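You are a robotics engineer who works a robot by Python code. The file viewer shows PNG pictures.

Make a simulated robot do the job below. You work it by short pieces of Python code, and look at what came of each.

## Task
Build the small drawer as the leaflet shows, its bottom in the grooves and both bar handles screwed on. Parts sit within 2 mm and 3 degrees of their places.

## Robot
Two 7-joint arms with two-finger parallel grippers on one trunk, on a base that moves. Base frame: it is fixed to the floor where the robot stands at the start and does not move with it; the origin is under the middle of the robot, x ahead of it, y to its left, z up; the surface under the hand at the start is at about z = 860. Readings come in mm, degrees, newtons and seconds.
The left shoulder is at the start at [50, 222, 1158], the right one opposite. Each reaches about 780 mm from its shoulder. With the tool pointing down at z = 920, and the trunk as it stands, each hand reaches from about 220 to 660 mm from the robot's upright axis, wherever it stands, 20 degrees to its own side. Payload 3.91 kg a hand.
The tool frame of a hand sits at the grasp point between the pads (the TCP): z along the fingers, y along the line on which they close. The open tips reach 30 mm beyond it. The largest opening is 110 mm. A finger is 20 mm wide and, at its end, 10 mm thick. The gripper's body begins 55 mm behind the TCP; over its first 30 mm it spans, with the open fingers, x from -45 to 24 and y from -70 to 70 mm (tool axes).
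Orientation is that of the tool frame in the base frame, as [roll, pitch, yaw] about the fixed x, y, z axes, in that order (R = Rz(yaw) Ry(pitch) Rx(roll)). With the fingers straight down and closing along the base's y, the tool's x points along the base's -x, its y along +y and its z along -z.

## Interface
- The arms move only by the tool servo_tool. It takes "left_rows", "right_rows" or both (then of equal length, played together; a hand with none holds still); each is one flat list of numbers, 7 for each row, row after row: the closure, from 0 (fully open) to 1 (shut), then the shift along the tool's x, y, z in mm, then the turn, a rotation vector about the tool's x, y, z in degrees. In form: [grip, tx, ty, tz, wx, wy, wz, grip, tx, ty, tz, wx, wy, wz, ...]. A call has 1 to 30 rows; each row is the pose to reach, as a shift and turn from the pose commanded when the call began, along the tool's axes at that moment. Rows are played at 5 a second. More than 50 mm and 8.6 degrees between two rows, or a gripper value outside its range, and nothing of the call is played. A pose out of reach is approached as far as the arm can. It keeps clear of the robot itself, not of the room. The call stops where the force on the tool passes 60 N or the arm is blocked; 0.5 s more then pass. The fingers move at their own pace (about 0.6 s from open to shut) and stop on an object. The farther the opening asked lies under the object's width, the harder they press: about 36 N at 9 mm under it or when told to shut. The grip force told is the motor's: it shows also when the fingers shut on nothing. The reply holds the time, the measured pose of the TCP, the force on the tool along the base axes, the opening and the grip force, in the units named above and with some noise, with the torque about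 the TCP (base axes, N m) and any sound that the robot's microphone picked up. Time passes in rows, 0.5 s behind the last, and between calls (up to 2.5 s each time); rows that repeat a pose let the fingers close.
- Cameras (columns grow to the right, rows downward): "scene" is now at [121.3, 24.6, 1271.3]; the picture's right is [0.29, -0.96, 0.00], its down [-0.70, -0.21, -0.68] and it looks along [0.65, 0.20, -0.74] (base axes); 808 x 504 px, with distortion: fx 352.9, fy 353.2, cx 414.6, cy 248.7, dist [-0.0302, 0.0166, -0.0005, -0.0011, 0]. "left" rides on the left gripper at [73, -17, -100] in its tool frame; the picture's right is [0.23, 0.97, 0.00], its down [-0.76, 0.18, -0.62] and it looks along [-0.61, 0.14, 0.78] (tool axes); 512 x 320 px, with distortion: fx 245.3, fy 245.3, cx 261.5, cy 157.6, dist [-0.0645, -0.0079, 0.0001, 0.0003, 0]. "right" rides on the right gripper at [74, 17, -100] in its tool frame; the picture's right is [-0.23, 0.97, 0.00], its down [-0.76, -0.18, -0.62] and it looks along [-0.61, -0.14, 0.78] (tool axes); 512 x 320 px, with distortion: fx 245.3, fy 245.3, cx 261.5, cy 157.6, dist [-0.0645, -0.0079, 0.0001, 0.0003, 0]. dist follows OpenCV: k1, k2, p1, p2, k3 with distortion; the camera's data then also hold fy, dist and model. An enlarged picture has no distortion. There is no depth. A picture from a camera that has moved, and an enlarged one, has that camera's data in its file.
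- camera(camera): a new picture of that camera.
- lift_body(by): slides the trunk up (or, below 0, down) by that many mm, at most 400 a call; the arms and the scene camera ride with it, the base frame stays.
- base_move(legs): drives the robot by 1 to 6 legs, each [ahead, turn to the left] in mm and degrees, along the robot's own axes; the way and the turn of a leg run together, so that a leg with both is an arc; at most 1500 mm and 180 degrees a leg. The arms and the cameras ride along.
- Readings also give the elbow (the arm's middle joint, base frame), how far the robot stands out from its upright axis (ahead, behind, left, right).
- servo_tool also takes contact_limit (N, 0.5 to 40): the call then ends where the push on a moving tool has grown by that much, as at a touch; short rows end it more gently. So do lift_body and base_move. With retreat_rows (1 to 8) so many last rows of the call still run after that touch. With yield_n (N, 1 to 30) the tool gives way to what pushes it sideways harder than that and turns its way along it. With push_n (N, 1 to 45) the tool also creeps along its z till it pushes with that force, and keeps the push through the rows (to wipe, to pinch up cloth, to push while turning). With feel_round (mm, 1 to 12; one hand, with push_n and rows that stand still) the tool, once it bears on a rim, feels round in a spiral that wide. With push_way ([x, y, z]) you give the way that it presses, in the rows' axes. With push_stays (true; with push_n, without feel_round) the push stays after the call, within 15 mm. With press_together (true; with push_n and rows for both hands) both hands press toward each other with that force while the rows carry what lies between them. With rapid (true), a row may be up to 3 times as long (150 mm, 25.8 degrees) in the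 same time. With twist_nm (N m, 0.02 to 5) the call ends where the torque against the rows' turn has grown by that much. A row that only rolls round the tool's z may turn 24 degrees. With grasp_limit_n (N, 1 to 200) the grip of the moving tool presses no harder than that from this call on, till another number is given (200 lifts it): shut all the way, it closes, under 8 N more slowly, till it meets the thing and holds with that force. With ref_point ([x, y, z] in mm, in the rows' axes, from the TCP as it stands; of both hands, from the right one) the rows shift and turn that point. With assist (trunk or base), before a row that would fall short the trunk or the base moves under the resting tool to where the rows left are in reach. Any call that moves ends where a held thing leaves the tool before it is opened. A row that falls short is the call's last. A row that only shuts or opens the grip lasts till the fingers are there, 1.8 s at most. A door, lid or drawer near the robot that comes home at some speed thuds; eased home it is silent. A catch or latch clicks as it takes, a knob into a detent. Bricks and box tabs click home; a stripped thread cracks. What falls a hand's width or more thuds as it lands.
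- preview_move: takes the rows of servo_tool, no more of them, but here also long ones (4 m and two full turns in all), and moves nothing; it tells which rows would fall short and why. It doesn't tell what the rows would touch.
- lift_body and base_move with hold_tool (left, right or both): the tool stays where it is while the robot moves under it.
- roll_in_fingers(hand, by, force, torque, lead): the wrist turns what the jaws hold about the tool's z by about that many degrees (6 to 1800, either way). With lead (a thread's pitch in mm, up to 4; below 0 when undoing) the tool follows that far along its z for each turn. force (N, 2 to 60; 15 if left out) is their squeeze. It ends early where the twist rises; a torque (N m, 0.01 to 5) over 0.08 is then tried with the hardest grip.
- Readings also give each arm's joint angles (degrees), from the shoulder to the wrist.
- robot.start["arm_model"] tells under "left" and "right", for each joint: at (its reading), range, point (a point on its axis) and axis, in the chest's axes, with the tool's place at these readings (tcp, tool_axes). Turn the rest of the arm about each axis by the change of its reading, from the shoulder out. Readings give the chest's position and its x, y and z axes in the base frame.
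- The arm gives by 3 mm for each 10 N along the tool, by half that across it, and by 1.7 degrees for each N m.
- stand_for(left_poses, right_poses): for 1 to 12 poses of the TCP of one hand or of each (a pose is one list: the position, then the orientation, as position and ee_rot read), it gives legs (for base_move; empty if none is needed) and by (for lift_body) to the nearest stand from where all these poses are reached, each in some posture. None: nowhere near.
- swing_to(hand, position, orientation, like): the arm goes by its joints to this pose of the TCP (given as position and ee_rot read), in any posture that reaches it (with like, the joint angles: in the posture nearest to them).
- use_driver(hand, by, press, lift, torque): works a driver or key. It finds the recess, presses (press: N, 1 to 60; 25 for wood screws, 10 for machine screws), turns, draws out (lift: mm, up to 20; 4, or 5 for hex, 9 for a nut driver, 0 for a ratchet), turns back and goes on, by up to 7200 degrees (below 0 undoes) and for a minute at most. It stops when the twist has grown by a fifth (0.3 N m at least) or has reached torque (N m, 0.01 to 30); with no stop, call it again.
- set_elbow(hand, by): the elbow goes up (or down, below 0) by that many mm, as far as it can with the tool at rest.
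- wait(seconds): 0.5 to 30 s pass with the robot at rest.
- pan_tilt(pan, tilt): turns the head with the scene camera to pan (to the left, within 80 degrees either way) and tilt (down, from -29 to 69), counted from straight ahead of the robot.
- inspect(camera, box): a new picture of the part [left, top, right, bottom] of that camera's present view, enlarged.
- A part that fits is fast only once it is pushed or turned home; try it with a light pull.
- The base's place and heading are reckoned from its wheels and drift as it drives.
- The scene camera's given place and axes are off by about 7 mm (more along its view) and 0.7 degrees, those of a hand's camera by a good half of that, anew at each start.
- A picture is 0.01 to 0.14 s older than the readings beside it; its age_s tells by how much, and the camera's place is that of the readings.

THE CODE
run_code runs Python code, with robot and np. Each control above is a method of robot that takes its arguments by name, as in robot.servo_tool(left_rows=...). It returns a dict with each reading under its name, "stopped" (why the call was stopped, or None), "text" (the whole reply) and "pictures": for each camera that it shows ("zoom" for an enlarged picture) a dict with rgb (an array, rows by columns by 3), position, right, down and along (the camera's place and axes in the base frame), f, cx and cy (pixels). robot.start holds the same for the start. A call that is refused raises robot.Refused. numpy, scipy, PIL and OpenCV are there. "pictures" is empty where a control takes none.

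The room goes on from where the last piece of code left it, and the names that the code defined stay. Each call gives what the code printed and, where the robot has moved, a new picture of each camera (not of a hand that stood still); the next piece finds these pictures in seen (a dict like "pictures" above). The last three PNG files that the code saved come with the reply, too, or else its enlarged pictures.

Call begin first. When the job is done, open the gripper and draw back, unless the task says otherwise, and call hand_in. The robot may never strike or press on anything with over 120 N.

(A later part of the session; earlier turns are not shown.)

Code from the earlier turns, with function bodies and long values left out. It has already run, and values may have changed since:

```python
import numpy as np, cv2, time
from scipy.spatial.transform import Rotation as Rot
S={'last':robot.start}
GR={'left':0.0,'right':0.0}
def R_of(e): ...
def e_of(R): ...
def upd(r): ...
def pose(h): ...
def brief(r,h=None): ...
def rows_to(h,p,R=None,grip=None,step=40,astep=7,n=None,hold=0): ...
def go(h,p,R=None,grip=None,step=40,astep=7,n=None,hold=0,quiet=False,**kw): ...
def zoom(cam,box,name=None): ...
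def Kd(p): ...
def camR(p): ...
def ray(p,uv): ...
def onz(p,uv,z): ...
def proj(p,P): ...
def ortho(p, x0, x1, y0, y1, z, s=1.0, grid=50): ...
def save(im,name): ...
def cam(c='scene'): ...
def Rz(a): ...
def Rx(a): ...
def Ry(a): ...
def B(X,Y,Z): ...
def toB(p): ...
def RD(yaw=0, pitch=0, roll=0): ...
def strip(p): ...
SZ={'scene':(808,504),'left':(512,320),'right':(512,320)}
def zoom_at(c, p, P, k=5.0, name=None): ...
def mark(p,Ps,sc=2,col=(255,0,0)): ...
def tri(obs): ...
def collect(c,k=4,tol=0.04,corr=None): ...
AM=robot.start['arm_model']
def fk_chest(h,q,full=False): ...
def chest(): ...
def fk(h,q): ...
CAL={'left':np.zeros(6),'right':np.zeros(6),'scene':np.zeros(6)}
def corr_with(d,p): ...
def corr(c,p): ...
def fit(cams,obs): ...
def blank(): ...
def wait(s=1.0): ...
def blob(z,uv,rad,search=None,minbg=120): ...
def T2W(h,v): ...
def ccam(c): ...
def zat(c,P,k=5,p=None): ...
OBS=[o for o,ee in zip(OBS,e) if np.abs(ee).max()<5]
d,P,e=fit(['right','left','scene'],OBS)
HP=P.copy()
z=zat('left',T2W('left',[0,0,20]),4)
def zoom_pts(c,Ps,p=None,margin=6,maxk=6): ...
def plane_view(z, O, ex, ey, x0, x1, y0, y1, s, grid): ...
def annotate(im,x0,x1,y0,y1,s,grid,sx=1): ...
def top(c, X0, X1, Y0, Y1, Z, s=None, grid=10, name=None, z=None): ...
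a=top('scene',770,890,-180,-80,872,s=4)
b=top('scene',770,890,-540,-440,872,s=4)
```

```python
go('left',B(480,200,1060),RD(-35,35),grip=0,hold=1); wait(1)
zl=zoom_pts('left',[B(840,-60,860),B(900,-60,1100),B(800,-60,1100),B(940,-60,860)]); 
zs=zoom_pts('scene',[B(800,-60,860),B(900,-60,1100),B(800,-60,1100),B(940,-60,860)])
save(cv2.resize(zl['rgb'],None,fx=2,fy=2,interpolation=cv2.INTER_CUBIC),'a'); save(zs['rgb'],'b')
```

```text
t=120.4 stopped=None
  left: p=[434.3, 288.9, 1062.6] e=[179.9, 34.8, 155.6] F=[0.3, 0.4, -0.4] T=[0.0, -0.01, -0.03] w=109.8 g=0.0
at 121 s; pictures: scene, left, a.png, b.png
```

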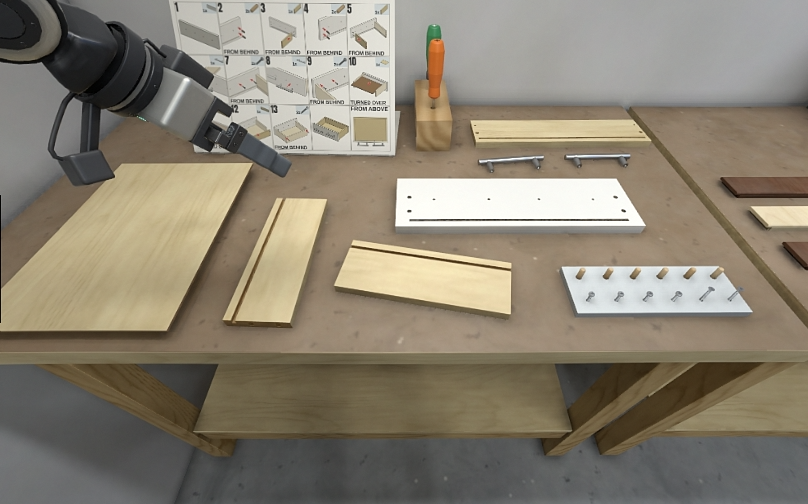

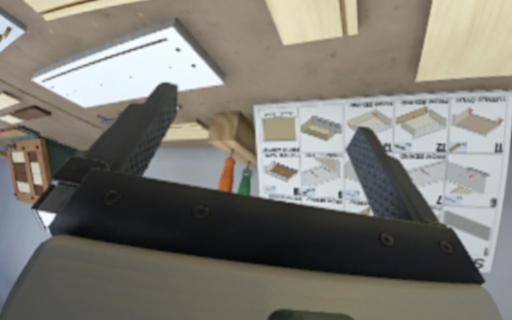

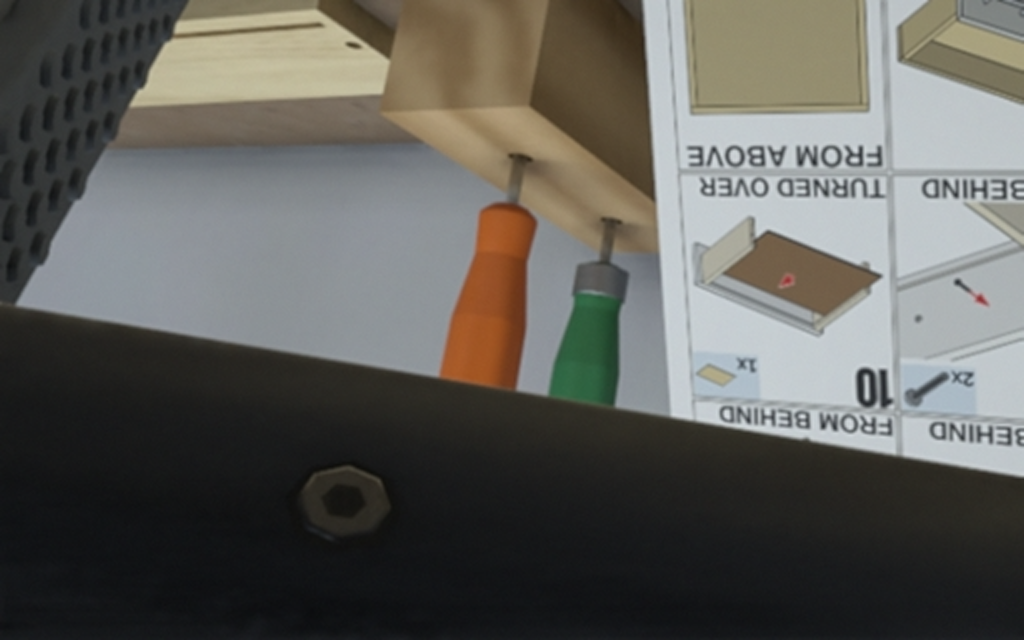

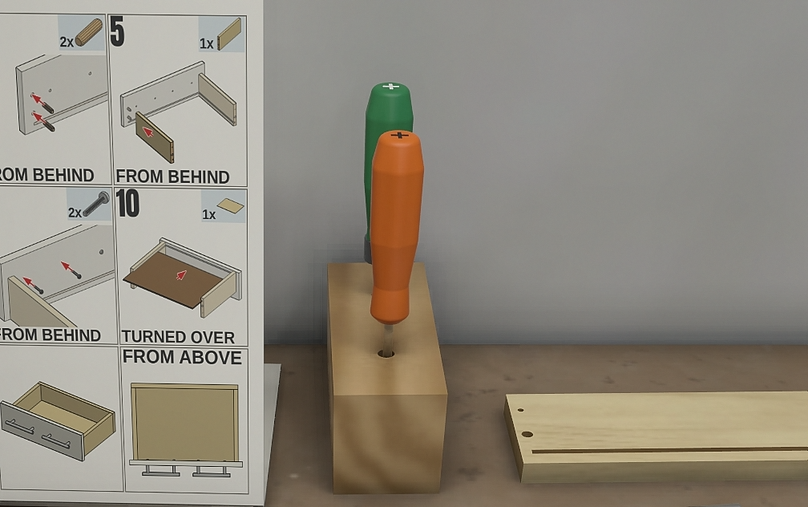

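```python
h_or=tri([(zs,(386,353)),(zl,(259.75,78.25))]); print('orange hole',toB(h_or))
def onvert(p,uv,P):
    v=ray(p,uv)[0]; o=p['position']; t=((P-o)[:2]@v[:2])/(v[:2]@v[:2]); return o+t*v
print('orange top',toB(onvert(zs,(399.5,134),h_or)), 'neck',toB(onvert(zl,(254,106),h_or)))
h_gr=onz(zl,(305.25,110.25),h_or[2]); print('green hole',toB(h_gr),'top',toB(onvert(zs,(391,86),h_gr)), 'collar',toB(onvert(zl,(301,135),h_gr)))
print('block',toB(onz(zs,[(333,493),(440,492)],860)),toB(onz(zs,[(333,395),(447,394),(328,264),(425,263)],h_or[2])))
ps=ccam('scene')
print('edge',toB(onz(ps,[(5,353),(400,352),(800,351)],860)),'back',toB(onz(ps,[(140,106),(600,106)],860)))
go('left',B(300,330,1080),RD(0,10),quiet=True)
r=robot.preview_move(left_rows=rows_to('left',B(290,330,930),RD(35,60)))
print(r['text'][-400:])
```

```text
orange hole [821.11 -51.23 925.58]
orange top [ 820.97  -53.07 1054.72] neck [820.33 -52.4  948.42]
green hole [900.48 -48.5  925.58] top [ 900.22  -52.43 1055.76] collar [900.27 -48.87 949.83]
block [[766.4  -16.26 860.  ]
 [766.84 -86.51 860.  ]] [[771.99 -15.91 925.58]
 [772.55 -86.18 925.58]
 [960.07 -15.71 925.58]
 [961.22 -86.3  925.58]]
edge [[ 324.63  505.96  860.  ]
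 [ 320.25   12.55  860.  ]
 [ 312.99 -496.54  860.  ]] back [[ 976.77  668.62  860.  ]
 [ 966.65 -481.45  860.  ]]
left hand would fall short: row 2, 3, 4, 5, 6, 7, 8, 9 (row 2: joint 4 at its end (1 is at the shoulder); short by 8.0 mm and 3.0 degrees; the last pose is in reach with the trunk moved by 50.0 mm; with assist the robot looks for a place from which the rows are in reach)
at 123 s; pictures: scene, left
```

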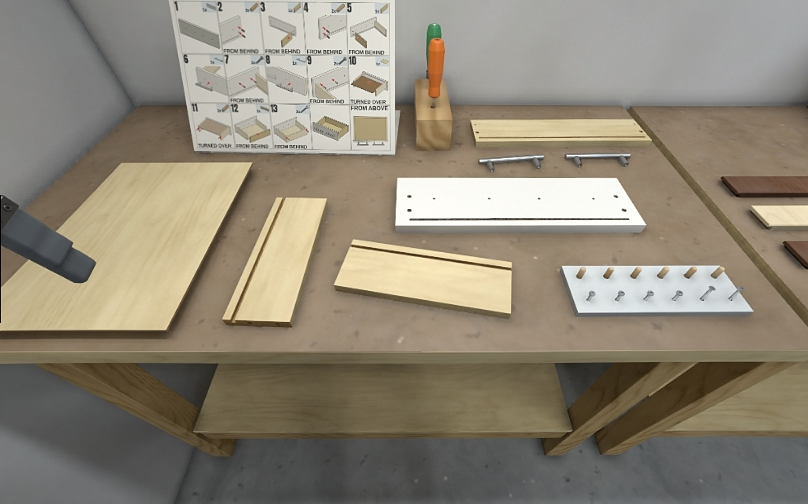

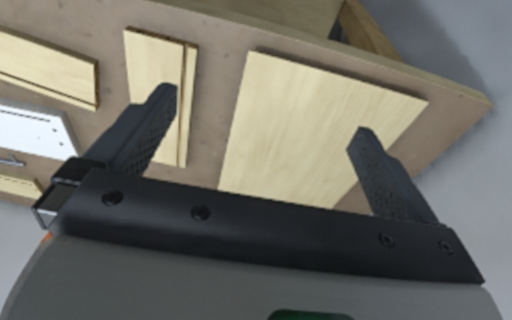

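```python
ps=ccam('scene')
zz=zoom('scene',[150,350,650,504]); zz=corr('scene',zz); save(zz['rgb'],'a')
print('feet',toB(onz(ps,[(216,458),(545,455),(565,455),(603,455)],0)))
for zs_ in (150,200,250,300): print(zs_,toB(onz(ps,[(196,432),(570,432)],zs_)).ravel())
for h in('left','right'):
    p_,R_,pts,axs=fk_chest(h,[0]*7,True); print(h,'\n',pts,'\n',axs,p_,R_)
print(robot.stand_for(right_poses=[[*B(821,-52,1040),*e_of(RD(0,0))]]))
print(robot.stand_for(left_poses=[[*B(900,-50,1040),*e_of(RD(-90,0))],[*B(900,-50,1120),*e_of(RD(-90,0))]]))
```

```text
feet [[ 372.34  622.88    0.  ]
 [ 366.   -427.95    0.  ]
 [ 364.63 -492.48    0.  ]
 [ 362.03 -615.31    0.  ]]
150 [ 410.95  632.05  150.    395.61 -467.07  150.  ]
200 [ 398.16  603.87  200.    383.51 -446.37  200.  ]
250 [ 385.38  575.69  250.    371.4  -425.68  250.  ]
300 [ 372.59  547.51  300.    359.3  -404.98  300.  ]
left 
 [[  50.    157.8     0.  ]
 [  50.    222.2     0.  ]
 [  49.98  222.26  -89.29]
 [  70.04  222.29 -297.62]
 [  49.99  222.31 -389.74]
 [  49.97  222.3  -585.61]
 [  49.91  222.26 -640.61]] 
 [[ 0. -1.  0.]
 [ 1.  0.  0.]
 [-0.  0.  1.]
 [ 0. -1.  0.]
 [ 0.  0.  1.]
 [ 0. -1.  0.]
 [ 0. -0.  1.]] [  49.86  222.17 -775.61] [[-1. -0. -0.]
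 [-0.  1.  0.]
 [ 0.  0. -1.]]
right 
 [[  50.   -157.8     0.  ]
 [  50.   -222.2     0.  ]
 [  50.01 -222.18  -89.28]
 [  69.99 -222.16 -297.62]
 [  49.99 -222.16 -389.71]
 [  50.02 -222.13 -585.61]
 [  50.06 -222.1  -640.61]] 
 [[ 0. -1.  0.]
 [-1.  0. -0.]
 [ 0.  0. -1.]
 [ 0. -1. -0.]
 [-0.  0. -1.]
 [-0. -1. -0.]
 [ 0.  0. -1.]] [  50.04 -222.01 -775.61] [[-1. -0.  0.]
 [-0.  1.  0.]
 [-0.  0. -1.]]
{'stopped': None, 'text': 'legs: None\nby: None', 'legs': None, 'by': None, 'pictures': {}}
{'stopped': None, 'text': 'legs: None\nby: None', 'legs': None, 'by': None, 'pictures': {}}
at 123 s; pictures: scene, a.png
```

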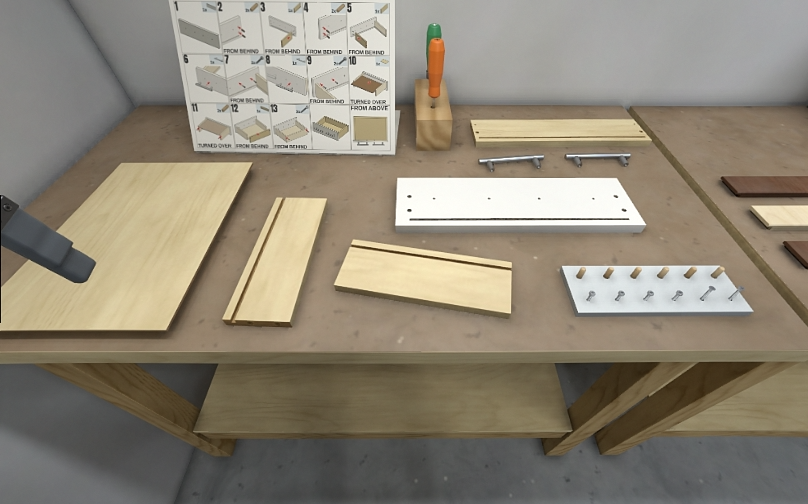

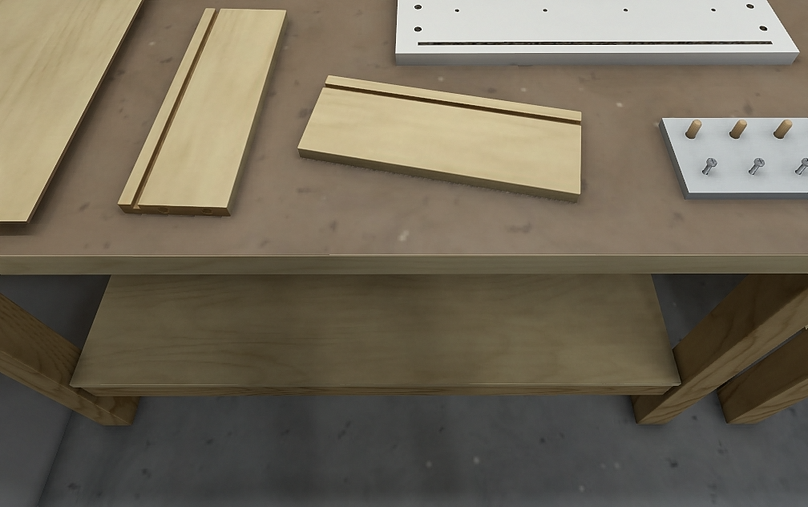

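```python
def ik(h,p,R,q0,c=None,C=None,iters=60):
    if c is None: c,C=chest()
    pt=C.T@(np.array(p,float)-c); Rt=C.T@R
    rng=np.array(AM[h]['range']); q=np.clip(np.array(q0,float),rng[:,0]+1,rng[:,1]-1)
    for it in range(iters):
        pp,RR,pts,axs=fk_chest(h,q,True)
        e=np.r_[pt-pp,Rot.from_matrix(Rt@RR.T).as_rotvec()*200]
        if np.linalg.norm(e)<0.3: break
        J=np.r_[np.cross(axs,pp-pts).T,axs.T*200]
        act=np.ones(7,bool)
        for k in range(3):
            Ja=J*act; dq=np.degrees(Ja.T@np.linalg.solve(Ja@Ja.T+25*np.eye(6),e))
            bad=((q+dq<rng[:,0]+1)&(dq<0)&(q<rng[:,0]+1.5))|((q+dq>rng[:,1]-1)&(dq>0)&(q>rng[:,1]-1.5))
            if not bad.any(): break
            act&=~bad
        m=np.abs(dq).max()
        if m>20: dq*=20/m
        q=np.clip(q+dq,rng[:,0]+1,rng[:,1]-1)
    return q,np.linalg.norm(e),c+pts@C.T
def ik_all(h,p,R,c=None,C=None,n=30,seed=0):
    rng=np.array(AM[h]['range']); rs=np.random.RandomState(seed); out=[]
    for i in range(n):
        q0=rng[:,0]+(rng[:,1]-rng[:,0])*rs.uniform(0.15,0.85,7)
        q,e,pts=ik(h,p,R,q0,c,C)
        if e<1: out.append((np.minimum(q-rng[:,0],rng[:,1]-q).min(),q,pts))
    out.sort(key=lambda t:-t[0]); return out
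def why(r):
    for l in r['text'].split('\n'):
        if any(w in l for w in('short','reach','stopped','sound','click','thud','crack','felt','sank','went','heard')): print('   !',l)
def go(h,p,R=None,grip=None,step=40,astep=7,n=None,hold=0,quiet=False,**kw):
    rows=rows_to(h,p,R,grip,step,astep,n,hold)
    if grip is not None: GR[h]=grip
    r=upd(robot.servo_tool(**{h+'_rows':rows},**kw))
    if not quiet: bb(h)
    notes(r)
    return r
KEYS=('t:','left_','right_','left joints','right joints','trunk travel','robot x','stands out','chest ','head pan')
def notes(r):
    for l in r['text'].split('\n'):
        if l.strip() and not l.startswith(KEYS) and not l.startswith('at '): print('   !',l)
def bb(h):
    st=S['st']; p,R=pose(h)
    print(f"t={st['t']} {h} pB={toB(p)} zB={toB(R[:,2])} xB={toB(R[:,0])} F={toB(st[h+'_force']).round(1)} T={toB(st[h+'_torque'])} w={st[h+'_gripper_width']} g={st[h+'_grasp_force']} q={np.round(st[h+'_joint angles']).astype(int)}")
go('left',B(170,480,980),RD(30,0)); go('right',B(170,-480,980),RD(-30,0))
print(S['st']['stands out'])
```

```text
t=124.9 left pB=[170.59 481.39 982.  ] zB=[-0.  0. -1.] xB=[-0.87 -0.5   0.  ] F=[ 0.6 -0.6  0.6] T=[ 0.04 -0.03 -0.02] w=109.8 g=0.0 q=[105 128 -98 130  86 -99  31]
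t=126.8 right pB=[ 171.46 -480.03  982.  ] zB=[ 0.01 -0.01 -1.  ] xB=[-0.87  0.5  -0.01] F=[ 0.5  0.2 -0.8] T=[-0.   -0.01 -0.01] w=0.4 g=27.6 q=[  94  128  -91  130  -91   93 -148]
[293.0, 293.0, 546.0, 540.0]
at 127 s; pictures: scene, right, left
```

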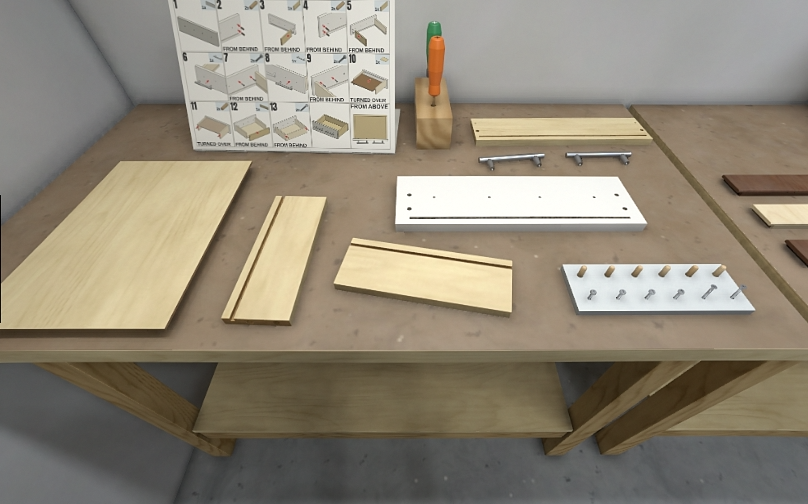

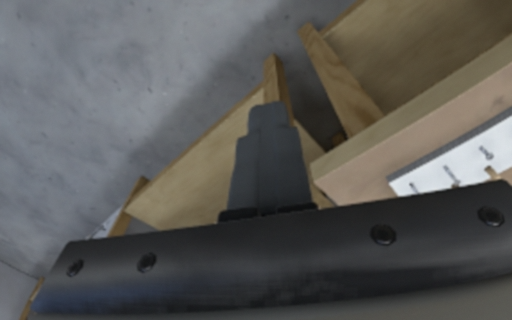

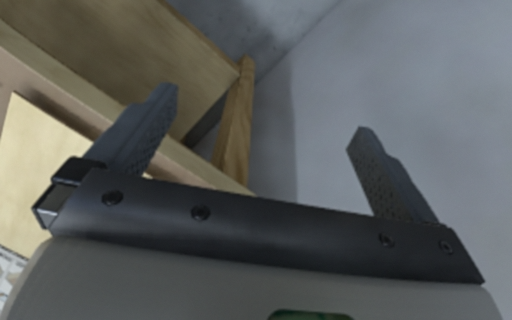

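```python
upd(robot.pan_tilt(pan=35,tilt=5))
r=upd(robot.lift_body(by=-370)); notes(r); wait(0.5)
p=ccam(); print(toB(p['position']))
z1=zoom_pts('scene',[B(345,320,860),B(345,570,860),B(700,320,880),B(700,570,880)]); save(z1['rgb'],'a')
upd(robot.pan_tilt(pan=-35,tilt=5)); wait(0.5)
z2=zoom_pts('scene',[B(370,-215,860),B(370,-465,860),B(455,-215,910),B(455,-465,910)]); save(z2['rgb'],'b')
upd(robot.pan_tilt(pan=-15,tilt=5)); wait(0.5)
z3=zoom_pts('scene',[B(720,-130,860),B(720,-460,860),B(760,-130,900)]); save(z3['rgb'],'c')
```

```text
Traceback (most recent call last):
  File "code25", line 4, in <module>
    p=ccam(); print(toB(p['position']))
TypeError: ccam() missing 1 required positional argument: 'c'
at 134 s; pictures: scene, right, left
```

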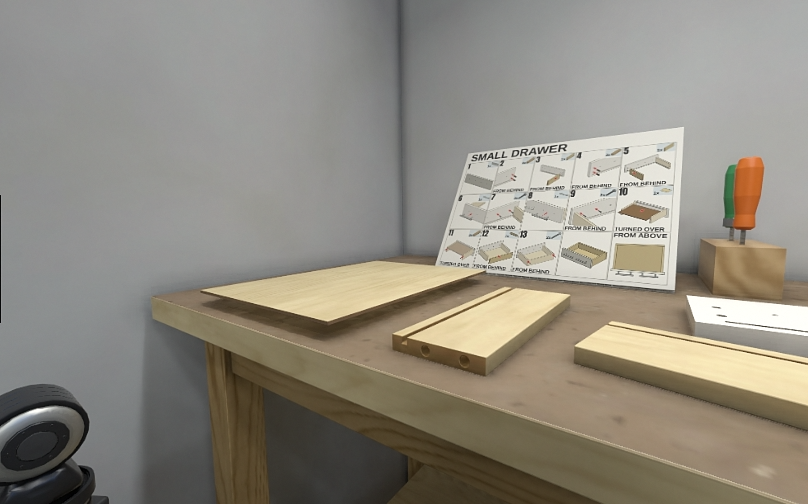

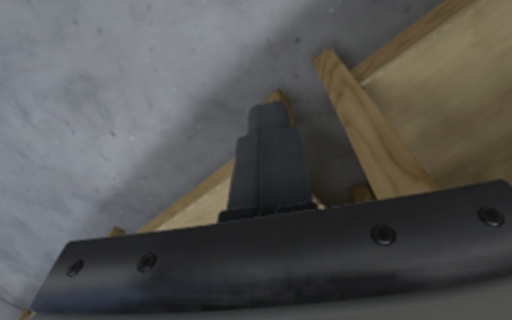

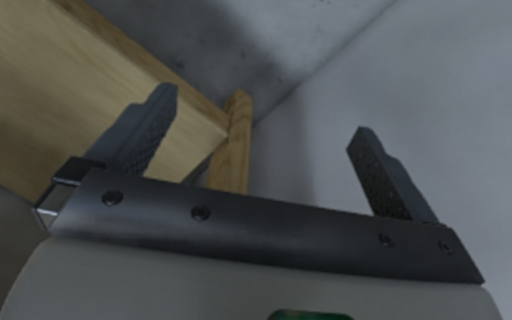

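```python
def ccam(c='scene'):
    r=upd(robot.camera(camera=c)); return corr(c,r['pictures'][c])
p=ccam(); print(toB(p['position']), S['st']['trunk travel left (down, up)'])
z1=corr('scene',zoom('scene',[190,230,520,400])); save(z1['rgb'],'a')
upd(robot.pan_tilt(pan=-40,tilt=5)); wait(0.5)
z2=zoom_pts('scene',[B(370,-215,860),B(370,-465,860),B(455,-215,910),B(455,-465,910)]); save(z2['rgb'],'b')
upd(robot.pan_tilt(pan=-20,tilt=5)); wait(0.5)
z3=zoom_pts('scene',[B(720,-130,860),B(720,-460,860),B(760,-130,900)]); save(z3['rgb'],'c')
```

```text
[127.42  59.37 974.95] [-40.0, 443.0]
at 138 s; pictures: scene, a.png, b.png, c.png
```

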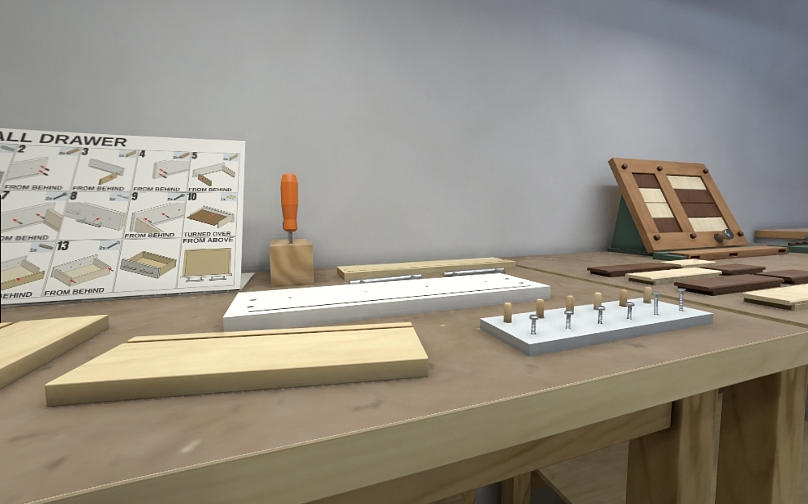

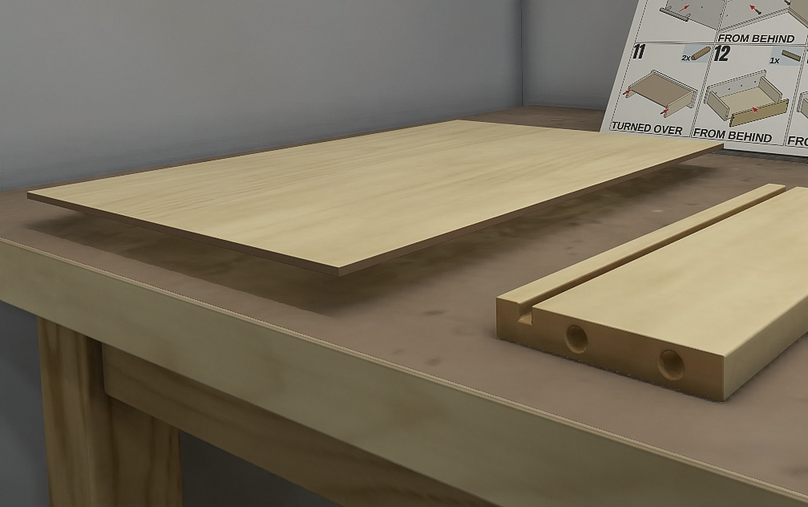

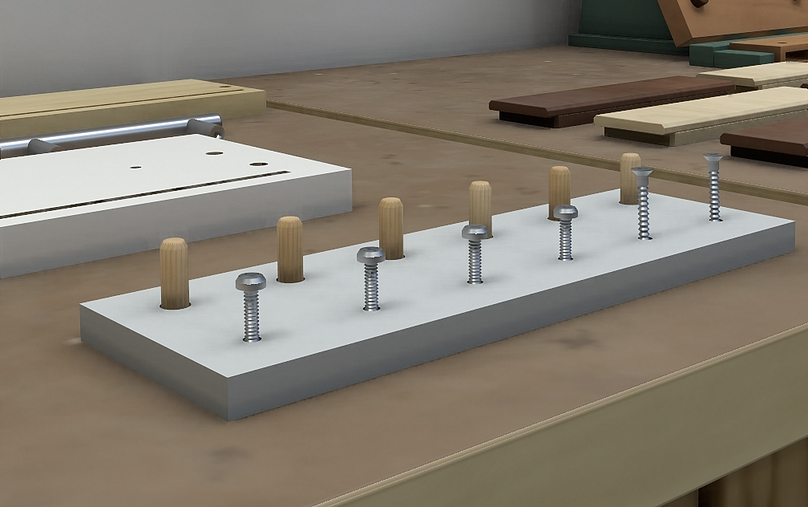

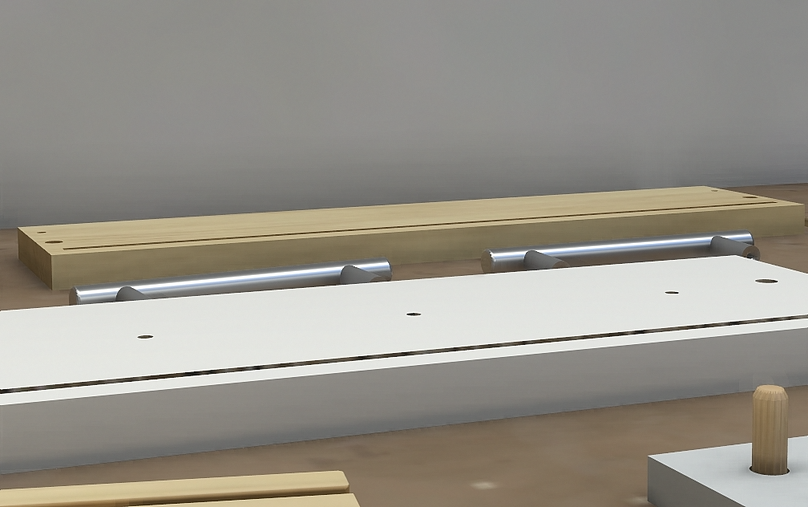

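```python
r=upd(robot.lift_body(by=370)); notes(r)
upd(robot.pan_tilt(pan=-30,tilt=50)); wait(0.5)
z2b=zoom_pts('scene',[B(370,-215,860),B(370,-465,860),B(455,-215,910),B(455,-465,910)]); save(z2b['rgb'],'b')
upd(robot.pan_tilt(pan=35,tilt=45)); wait(0.5)
z1b=zoom_pts('scene',[B(345,140,860),B(345,570,860),B(700,320,880),B(700,570,880)]); save(z1b['rgb'],'a')
upd(robot.pan_tilt(pan=0,tilt=48))
```

```text
at 149 s; pictures: scene, right, left, b.png, a.png
```

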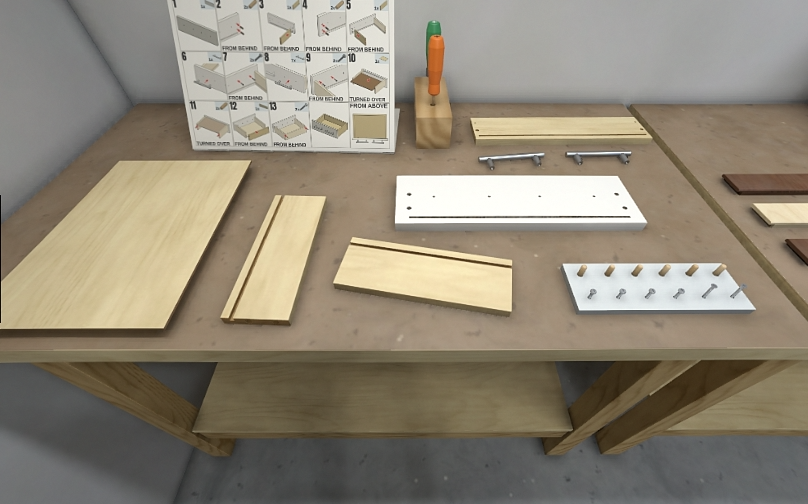

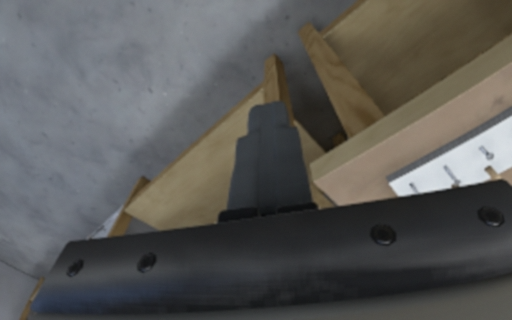

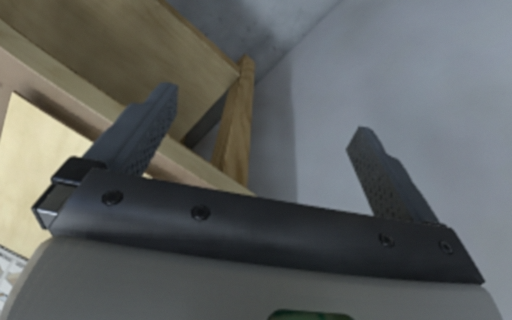

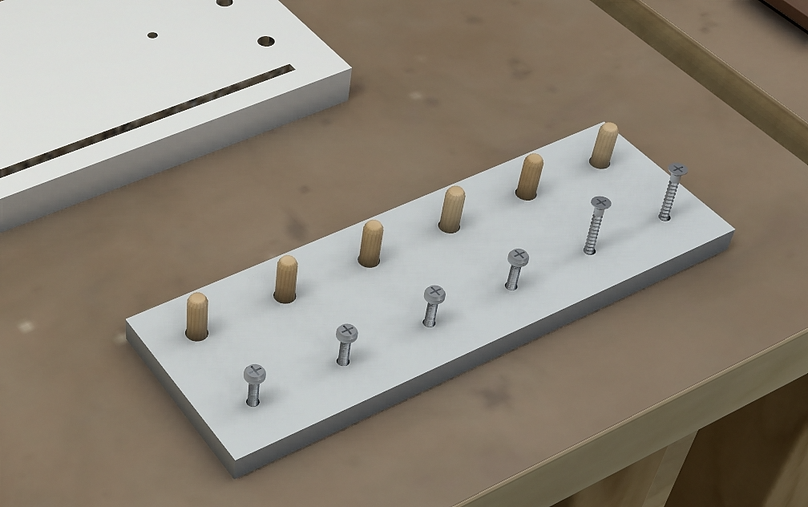

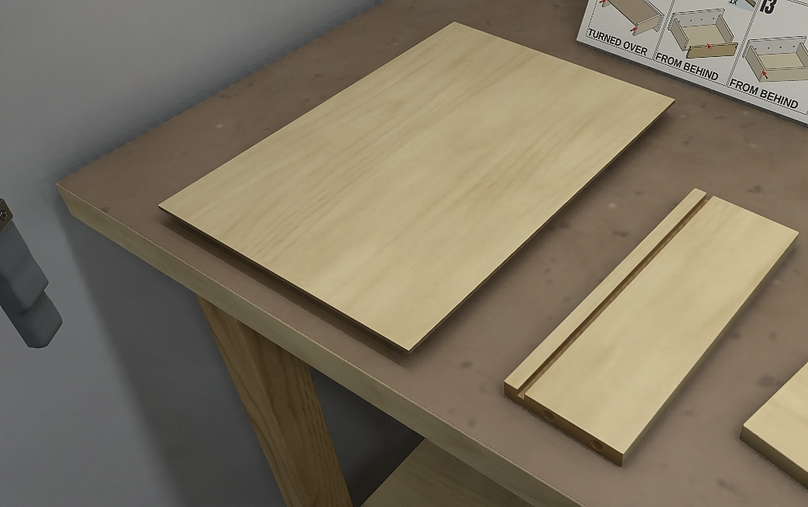

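```python
def T2(a,ua,b,ub): return toB(tri([(a,ua),(b,ub)]))
print('bottom',[T2(z1,a,z1b,b) for a,b in [((28,192),(159,205)),((339,268),(409,349)),((723,143),(675,99)),((457,120),(455,22))]])
print('sideA',[T2(z1,a,z1b,b) for a,b in [((497,297),(504,381)),((725,355),(624,455)),((772,183),(696,188)),((725,401),(622,466))]])
print('tray',[T2(z2,a,z2b,b) for a,b in [((80,303),(126,320)),((228,377),(236,460)),((795,221),(735,230))]])
print('dowel top',[T2(z2,a,z2b,b) for a,b in [((174,240),(197,297)),((289,218),(287,259)),((391,199),(373,224)),((630,154),(610,125))]])
print('dowel base',[T2(z2,a,z2b,b) for a,b in [((175,305),(197,333)),((291,279),(285,296))]])
print('screw top',[T2(z2,a,z2b,b) for a,b in [((250,275),(255,370)),((371,249),(347,330)),((473,227),(435,291)),((566,207),(519,255)),((642,169),(601,202)),((714,155),(678,169))]])
r=upd(robot.base_move(legs=[[40,0]],contact_limit=10)); notes(r); print(S['st']['robot x, y, heading'])
```

```text
bottom [array([347.47, 560.54, 877.14]), array([344.62, 306.85, 877.22]), array([704.28, 302.8 , 877.16]), array([705.81, 556.14, 877.17])]
sideA [array([360.51, 243.01, 873.15]), array([355.06, 153.88, 873.94]), array([604.  , 230.62, 873.12]), array([356.91, 154.75, 859.03])]
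tray [array([ 445.88, -225.23,  869.53]), array([ 366.81, -224.47,  869.56]), array([ 364.53, -463.12,  869.04])]
dowel top [array([ 427.14, -245.31,  887.87]), array([ 427.04, -285.17,  887.87]), array([ 426.2 , -324.81,  887.93]), array([ 425.79, -445.42,  887.59])]
dowel base [array([ 426.45, -244.97,  869.29]), array([ 425.85, -284.78,  869.28])]
screw top [array([ 386.99, -244.56,  886.26]), array([ 386.3 , -284.19,  886.24]), array([ 386.43, -324.11,  885.9 ]), array([ 385.3 , -363.77,  886.05]), array([ 387.66, -405.  ,  892.5 ]), array([ 386.97, -444.93,  892.39])]
[38.8, 8.5, 11.0]
at 150 s; pictures: scene, right, left
```

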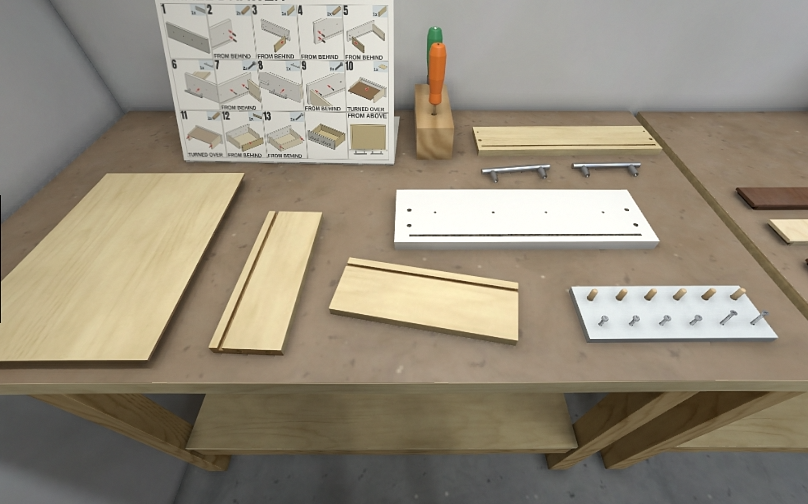

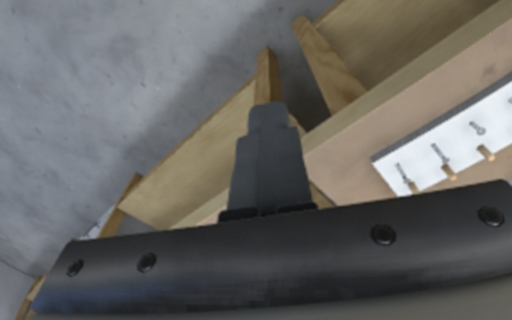

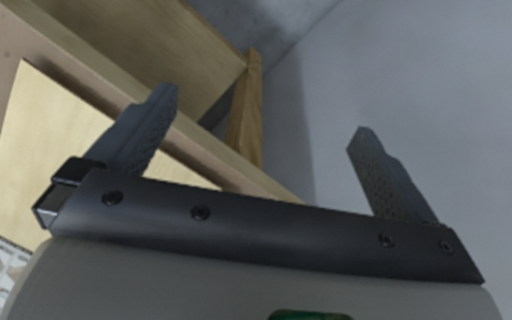

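```python
def G(w): return float(np.clip(1-w/110.0,0,1))
def perr(h,p,R):
    p0,R0=pose(h); return np.array(p)-p0, Rot.from_matrix(R@R0.T).as_rotvec(degrees=True)
def fine(h,p,R=None,grip=None,tol=0.35,atol=0.25,quiet=False,it=3,**kw):
    if R is None: R=pose(h)[1]
    r=go(h,p,R,grip=grip,hold=2,quiet=True,**kw)
    for i in range(it):
        if r['stopped']: break
        dp,dw=perr(h,p,R)
        if np.linalg.norm(dp)<tol and np.linalg.norm(dw)<atol: break
        if np.linalg.norm(dp)>12 or np.linalg.norm(dw)>5: print('   !! far from the aim',dp,dw); break
        r=go(h,p,R,hold=3,quiet=True)
    if not quiet: bb(h)
    return r
def hole(c,P,rad,k=6,tol=0.035,show=None,p=None,minbg=110):
    z=zat(c,P,k,p)
    if z is None: return None
    u=proj(z,P); rp=rad*z['f']/np.linalg.norm(P-z['position'])
    b=blob(z,u,rp,search=rp*1.5+z['f']*tol,minbg=minbg)
    if b is None:
        if show: save(mark(z,[P]),show)
        return None
    Q=onz(z,b[1],P[2])
    if show: save(mark(z,[P,Q]),show)
    return Q
go('right',B(380,-400,1000),RD(-10,0),grip=G(60))
fine('right',B(580,-364,935),RD(0,0)); wait(0.5)
H={}
for i in (6,7): H[i]=hole('right',HP[i],4); print(i,toB(H[i]))
fine('right',B(426,-245,945),RD(0,0),grip=G(26)); wait(0.5)
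top('right',405,450,-270,-220,871,s=10,grid=5,name='a')
top('right',405,450,-270,-220,889,s=10,grid=5,name='b')
```

```text
t=151.9 right pB=[ 378.71 -399.6  1003.  ] zB=[-0. -0. -1.] xB=[-0.99  0.17  0.  ] F=[0.  0.  0.2] T=[-0.   -0.01 -0.02] w=60.5 g=0.1 q=[  91   89  -86  117  -88   95 -141]
t=157.0 right pB=[ 579.24 -363.71  935.1 ] zB=[ 0. -0. -1.] xB=[-1. -0. -0.] F=[0.1 0.2 0.5] T=[ 0.02  0.02 -0.01] w=60.5 g=0.1 q=[  86   49  -93   67  -90   84 -162]
6 [ 597.61 -364.38  876.2 ]
7 [ 561.76 -364.41  876.2 ]
t=161.9 right pB=[ 425.71 -245.34  943.8 ] zB=[-0. -0. -1.] xB=[-1. -0.  0.] F=[ 0.3 -0.4  0.5] T=[-0.01  0.01 -0.01] w=26.0 g=0.0 q=[  89   61  -95  117  -93   85 -124]
at 162 s; pictures: scene, right, a.png, b.png
```

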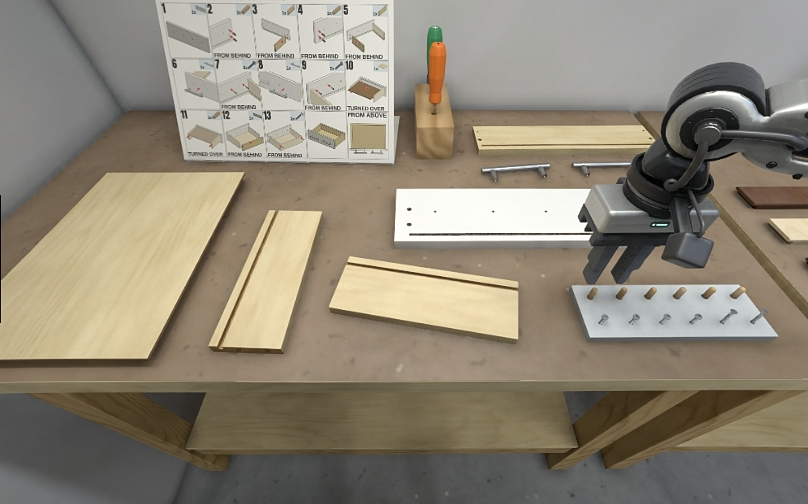

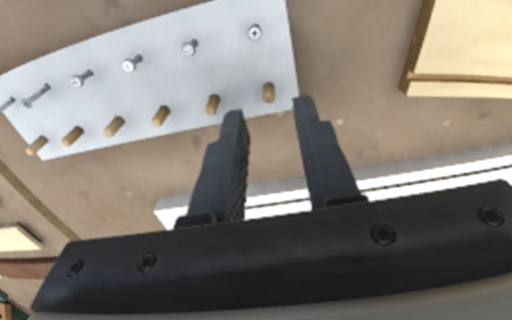

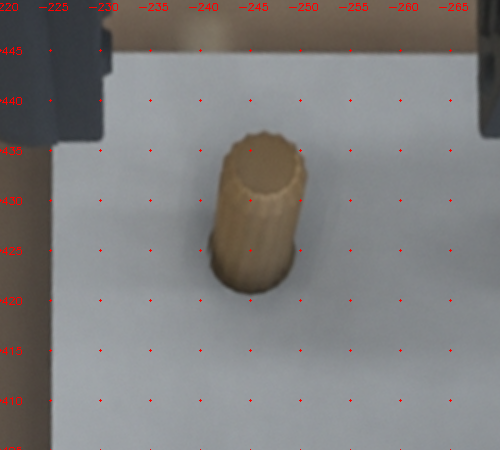

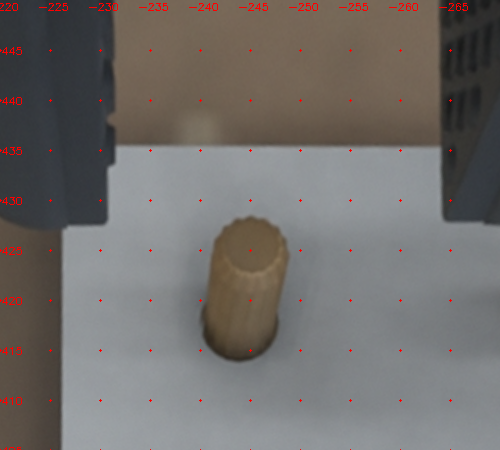

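```python
tgt=B(425.2,-245.1,925); R=RD(0,0)
for i in range(5):
    go('right',tgt,R,hold=3,quiet=True); a=perr('right',tgt,R); wait(1.0); b=perr('right',tgt,R); wait(1.0); c=perr('right',tgt,R)
    print(toB(a[0]),toB(b[0]),toB(c[0]),toB(c[1]))
```

```text
[-2.76  0.17 -1.3 ] [-2.65  0.24 -1.5 ] [-2.65  0.24 -1.5 ] [-0.   0.3 -0.1]
[ 1.   -0.36  0.8 ] [ 0.91 -0.34  0.7 ] [ 0.91 -0.34  0.7 ] [ 0.  -0.3 -0.1]
[ 0.51  0.24 -0.5 ] [ 0.55  0.44 -0.4 ] [ 0.55  0.44 -0.4 ] [0.1 0.1 0.2]
[ 0.55  0.44 -0.4 ] [ 0.55  0.44 -0.4 ] [ 0.55  0.44 -0.4 ] [0.1 0.1 0.2]
[-1.17 -1.57  0.8 ] [-1.15 -1.47  0.8 ] [-1.15 -1.47  0.8 ] [-0.   0.1 -0.2]
at 177 s; pictures: scene, right
```

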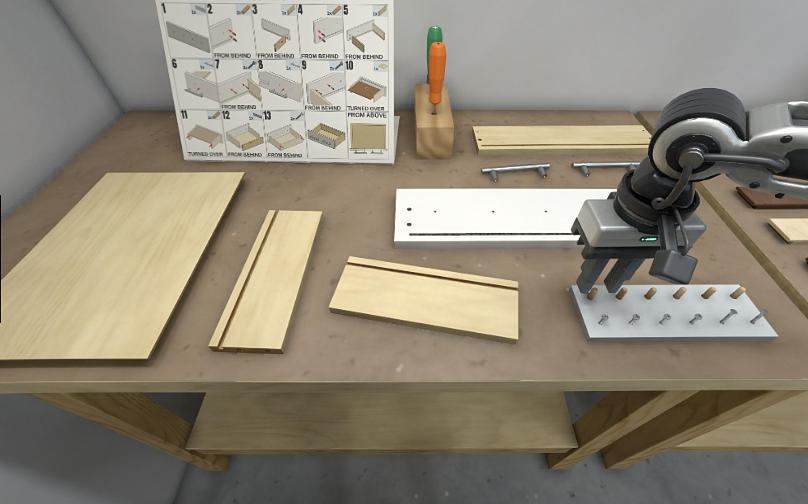

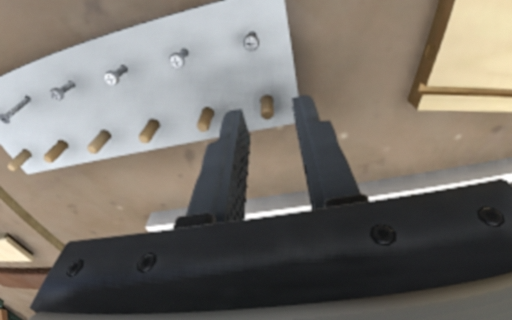

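```python
def raw(h,steps,grip=None,**kw):
    # steps: list of (world shift, world rotvec) from the commanded pose
    R0=pose(h)[1]; g=GR[h] if grip is None else grip; GR[h]=g; rows=[]
    for d,w in steps: rows+=[g,*(R0.T@np.array(d,float)),*(R0.T@np.array(w,float))]
    r=upd(robot.servo_tool(**{h+'_rows':[float(x) for x in rows]},**kw)); notes(r); return r
def reapproach(h,p,R,back,n=6):
    dp,dw=perr(h,p,R); back=np.array(back,float)
    steps=[(dp+back*0.6,dw),(dp+back,dw),(dp+back,dw)]+[(dp+back*(1-(i+1)/n),dw) for i in range(n)]+[(dp,dw)]
    return raw(h,steps)
for i in range(5):
    reapproach('right',tgt,R,[0,0,8]); a=perr('right',tgt,R); print(toB(a[0]),toB(a[1]))
# how it tracks on along the same way
go('right',tgt+[0,0,30],R,quiet=True,hold=1)
t2=tgt+[0,0,20]
for i in range(3):
    reapproach('right',t2,R,[0,0,8]); a=perr('right',t2,R); print(toB(a[0]),toB(a[1]))
for k in range(1,4):
    raw('right',[([0,0,-7*(i+1)/5],[0,0,0]) for i in range(5)]); a=perr('right',t2-[0,0,7*k],R); print('on',toB(a[0]),toB(a[1]))
```

```text
[ 1.06 -0.58  0.2 ] [-0.   0.1 -0.2]
[-0.05  1.57 -0.4 ] [-0.1 -0.3  0.3]
[ 0.23 -2.25  0.1 ] [-0.   0.1 -0.3]
[-1.99  2.56 -0.4 ] [ 0.1 -0.1  0.4]
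[ 2.49 -0.04  0.5 ] [-0.  -0.  -0.2]
[-0.94  0.63 -0.9 ] [-0.   0.   0.3]
[ 0.83 -0.74  1.2 ] [-0.   0.   0.3]
[ 0.22 -0.21 -1.9 ] [-0.   0.1 -0.2]
on [ 0.27  1.1  -1.4 ] [-0.   0.1 -0.2]
on [ 0.72  0.81 -1.3 ] [-0.   0.1 -0.2]
on [-0.88  0.41 -0.9 ] [-0.   0.1 -0.2]
at 198 s; pictures: scene
```

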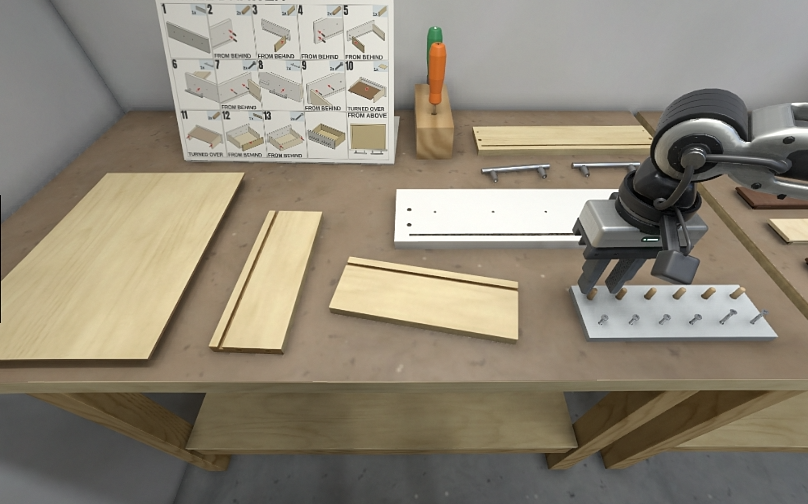

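```python
Z3=np.zeros(3)
raw('right',[([0,0,12],Z3),([0,0,25],Z3)])
ref=pose('right')[0].copy()
def rel(): return toB(pose('right')[0]-ref)
for i in range(3):
    raw('right',[(Z3,Z3)]*10); print('hold',rel())
for i in range(4):
    raw('right',[([0,0,b],Z3) for b in (5,8,8,6.7,5.3,4,2.7,1.3,0,0)]); print('updown',rel())
def dith(a0=3,n=16):
    out=[]
    for i in range(n):
        a=a0*(1-i/n); th=i*2*np.pi/5
        out.append((np.array([a*np.cos(th),a*np.sin(th),0.7*a*np.cos(th+0.8)]),Z3))
    return out+[(Z3,Z3)]*2
for i in range(4):
    raw('right',dith()); print('dither',rel())
for v in ([1,0,0],[1,0,0],[-1,0,0],[-1,0,0],[0,1,0],[0,1,0],[0,-1,0],[0,-1,0]):
    raw('right',[(B(*v),Z3)]*5); print('step',v,rel())
```

```text
hold [0.02 0.1  0.  ]
hold [0.02 0.1  0.  ]
hold [0.02 0.1  0.  ]
updown [-0.08  0.12  0.5 ]
updown [-0.12 -0.08 -0.2 ]
updown [-0.29 -0.45  0.1 ]
updown [-0.17 -0.37  0.5 ]
dither [-0.19 -2.    0.6 ]
dither [ 0.01 -1.53  0.4 ]
dither [ 0.38 -1.7   0.7 ]
dither [ 1.02 -0.5   1.  ]
step [1, 0, 0] [ 1.87 -0.87  0.  ]
step [1, 0, 0] [ 2.34 -1.07  0.7 ]
step [-1, 0, 0] [ 1.79 -0.76  0.9 ]
step [-1, 0, 0] [1.16 0.18 0.6 ]
step [0, 1, 0] [ 0.78  0.87 -0.2 ]
step [0, 1, 0] [0.6  1.51 1.6 ]
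step [0, -1, 0] [ 0.83 -0.47  0.7 ]
step [0, -1, 0] [ 0.62 -2.06  1.4 ]
at 238 s; pictures: scene, right
```

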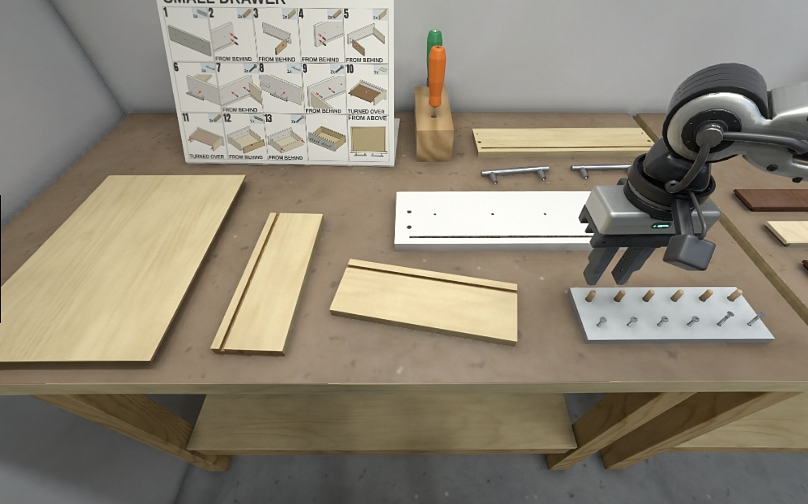

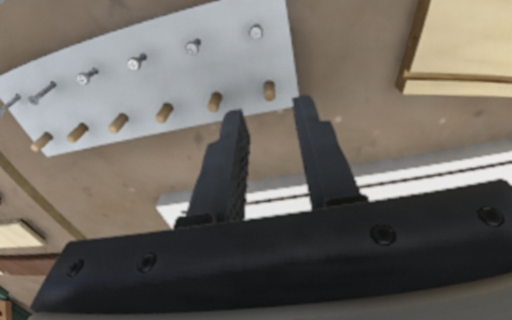

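```python
def settle(h,p,R,tol=0.45,atol=0.3,it=10,gain=0.55,wz=1.0):
    for i in range(it):
        dp,dw=perr(h,p,R)
        if np.linalg.norm(dp*[1,1,wz])<tol and np.linalg.norm(dw)<atol: return True
        if np.linalg.norm(dp)>12 or np.linalg.norm(dw)>5: print('   !! far from the aim',dp,dw); return False
        r=raw(h,[(dp*gain,dw*gain)]*2)
        if r['stopped']: return False
    return False
def fine(h,p,R=None,grip=None,tol=0.45,atol=0.3,quiet=False,it=10,wz=1.0,**kw):
    if R is None: R=pose(h)[1]
    r=go(h,p,R,grip=grip,hold=1,quiet=True,**kw)
    if not r['stopped']: settle(h,p,R,tol,atol,it,wz=wz)
    if not quiet: bb(h)
    return r
def grip(h,g,n=4,**kw):
    r=raw(h,[(Z3,Z3)]*n,grip=g,**kw); return r
D1=B(425.2,-245.1,907)
fine('right',D1+[0,0,20],RD(0,0),grip=G(24),step=10,wz=0.4)
fine('right',D1,RD(0,0),step=4,wz=0.4)
PG=pose('right')
grip('right',1); bb('right')
raw('right',[([0,0,2*(i+1)],Z3) for i in range(7)]+[([0,0,14+8*(i+1)],Z3) for i in range(4)]); bb('right'); wait(0.5)
zr=zat('right',T2W('right',[0,0,32]),5); save(mark(zr,T2W('right',[[0,0,46],[4,0,46],[0,4,46],[0,-4,46]]),1.5),'a')
zs=zat('scene',T2W('right',[0,0,32]),6); save(mark(zs,T2W('right',[[0,0,46],[10,0,30],[-10,0,30]]),1),'b')
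```

```text
t=240.8 right pB=[ 425.32 -245.26  926.9 ] zB=[-0. -0. -1.] xB=[-1.  0.  0.] F=[ 0.  -0.5  0.4] T=[-0.03 -0.01 -0.01] w=24.4 g=0.1 q=[  86   61  -96  117  -96   82 -123]
t=248.0 right pB=[ 424.65 -244.52  906.8 ] zB=[-0.  0. -1.] xB=[-1.  0.  0.] F=[ 0.7 -0.6  0.1] T=[ 0.01 -0.   -0.01] w=24.4 g=0.0 q=[  84   61  -97  116  -98   80 -123]
t=249.2 right pB=[ 424.6  -244.21  906.8 ] zB=[-0.   -0.01 -1.  ] xB=[-1. -0.  0.] F=[-0.1  0.3  0.9] T=[-0.01 -0.01  0.  ] w=6.4 g=35.9 q=[  84   60  -98  116  -99   80 -123]
t=251.9 right pB=[ 426.48 -246.61  952.  ] zB=[-0.   -0.01 -1.  ] xB=[-1.  0.  0.] F=[ 0.1 -0.6 -0.4] T=[ 0.03 -0.02  0.  ] w=6.4 g=36.5 q=[  88   61  -94  118  -93   86 -123]
at 252 s; pictures: scene, right, a.png, b.png
```

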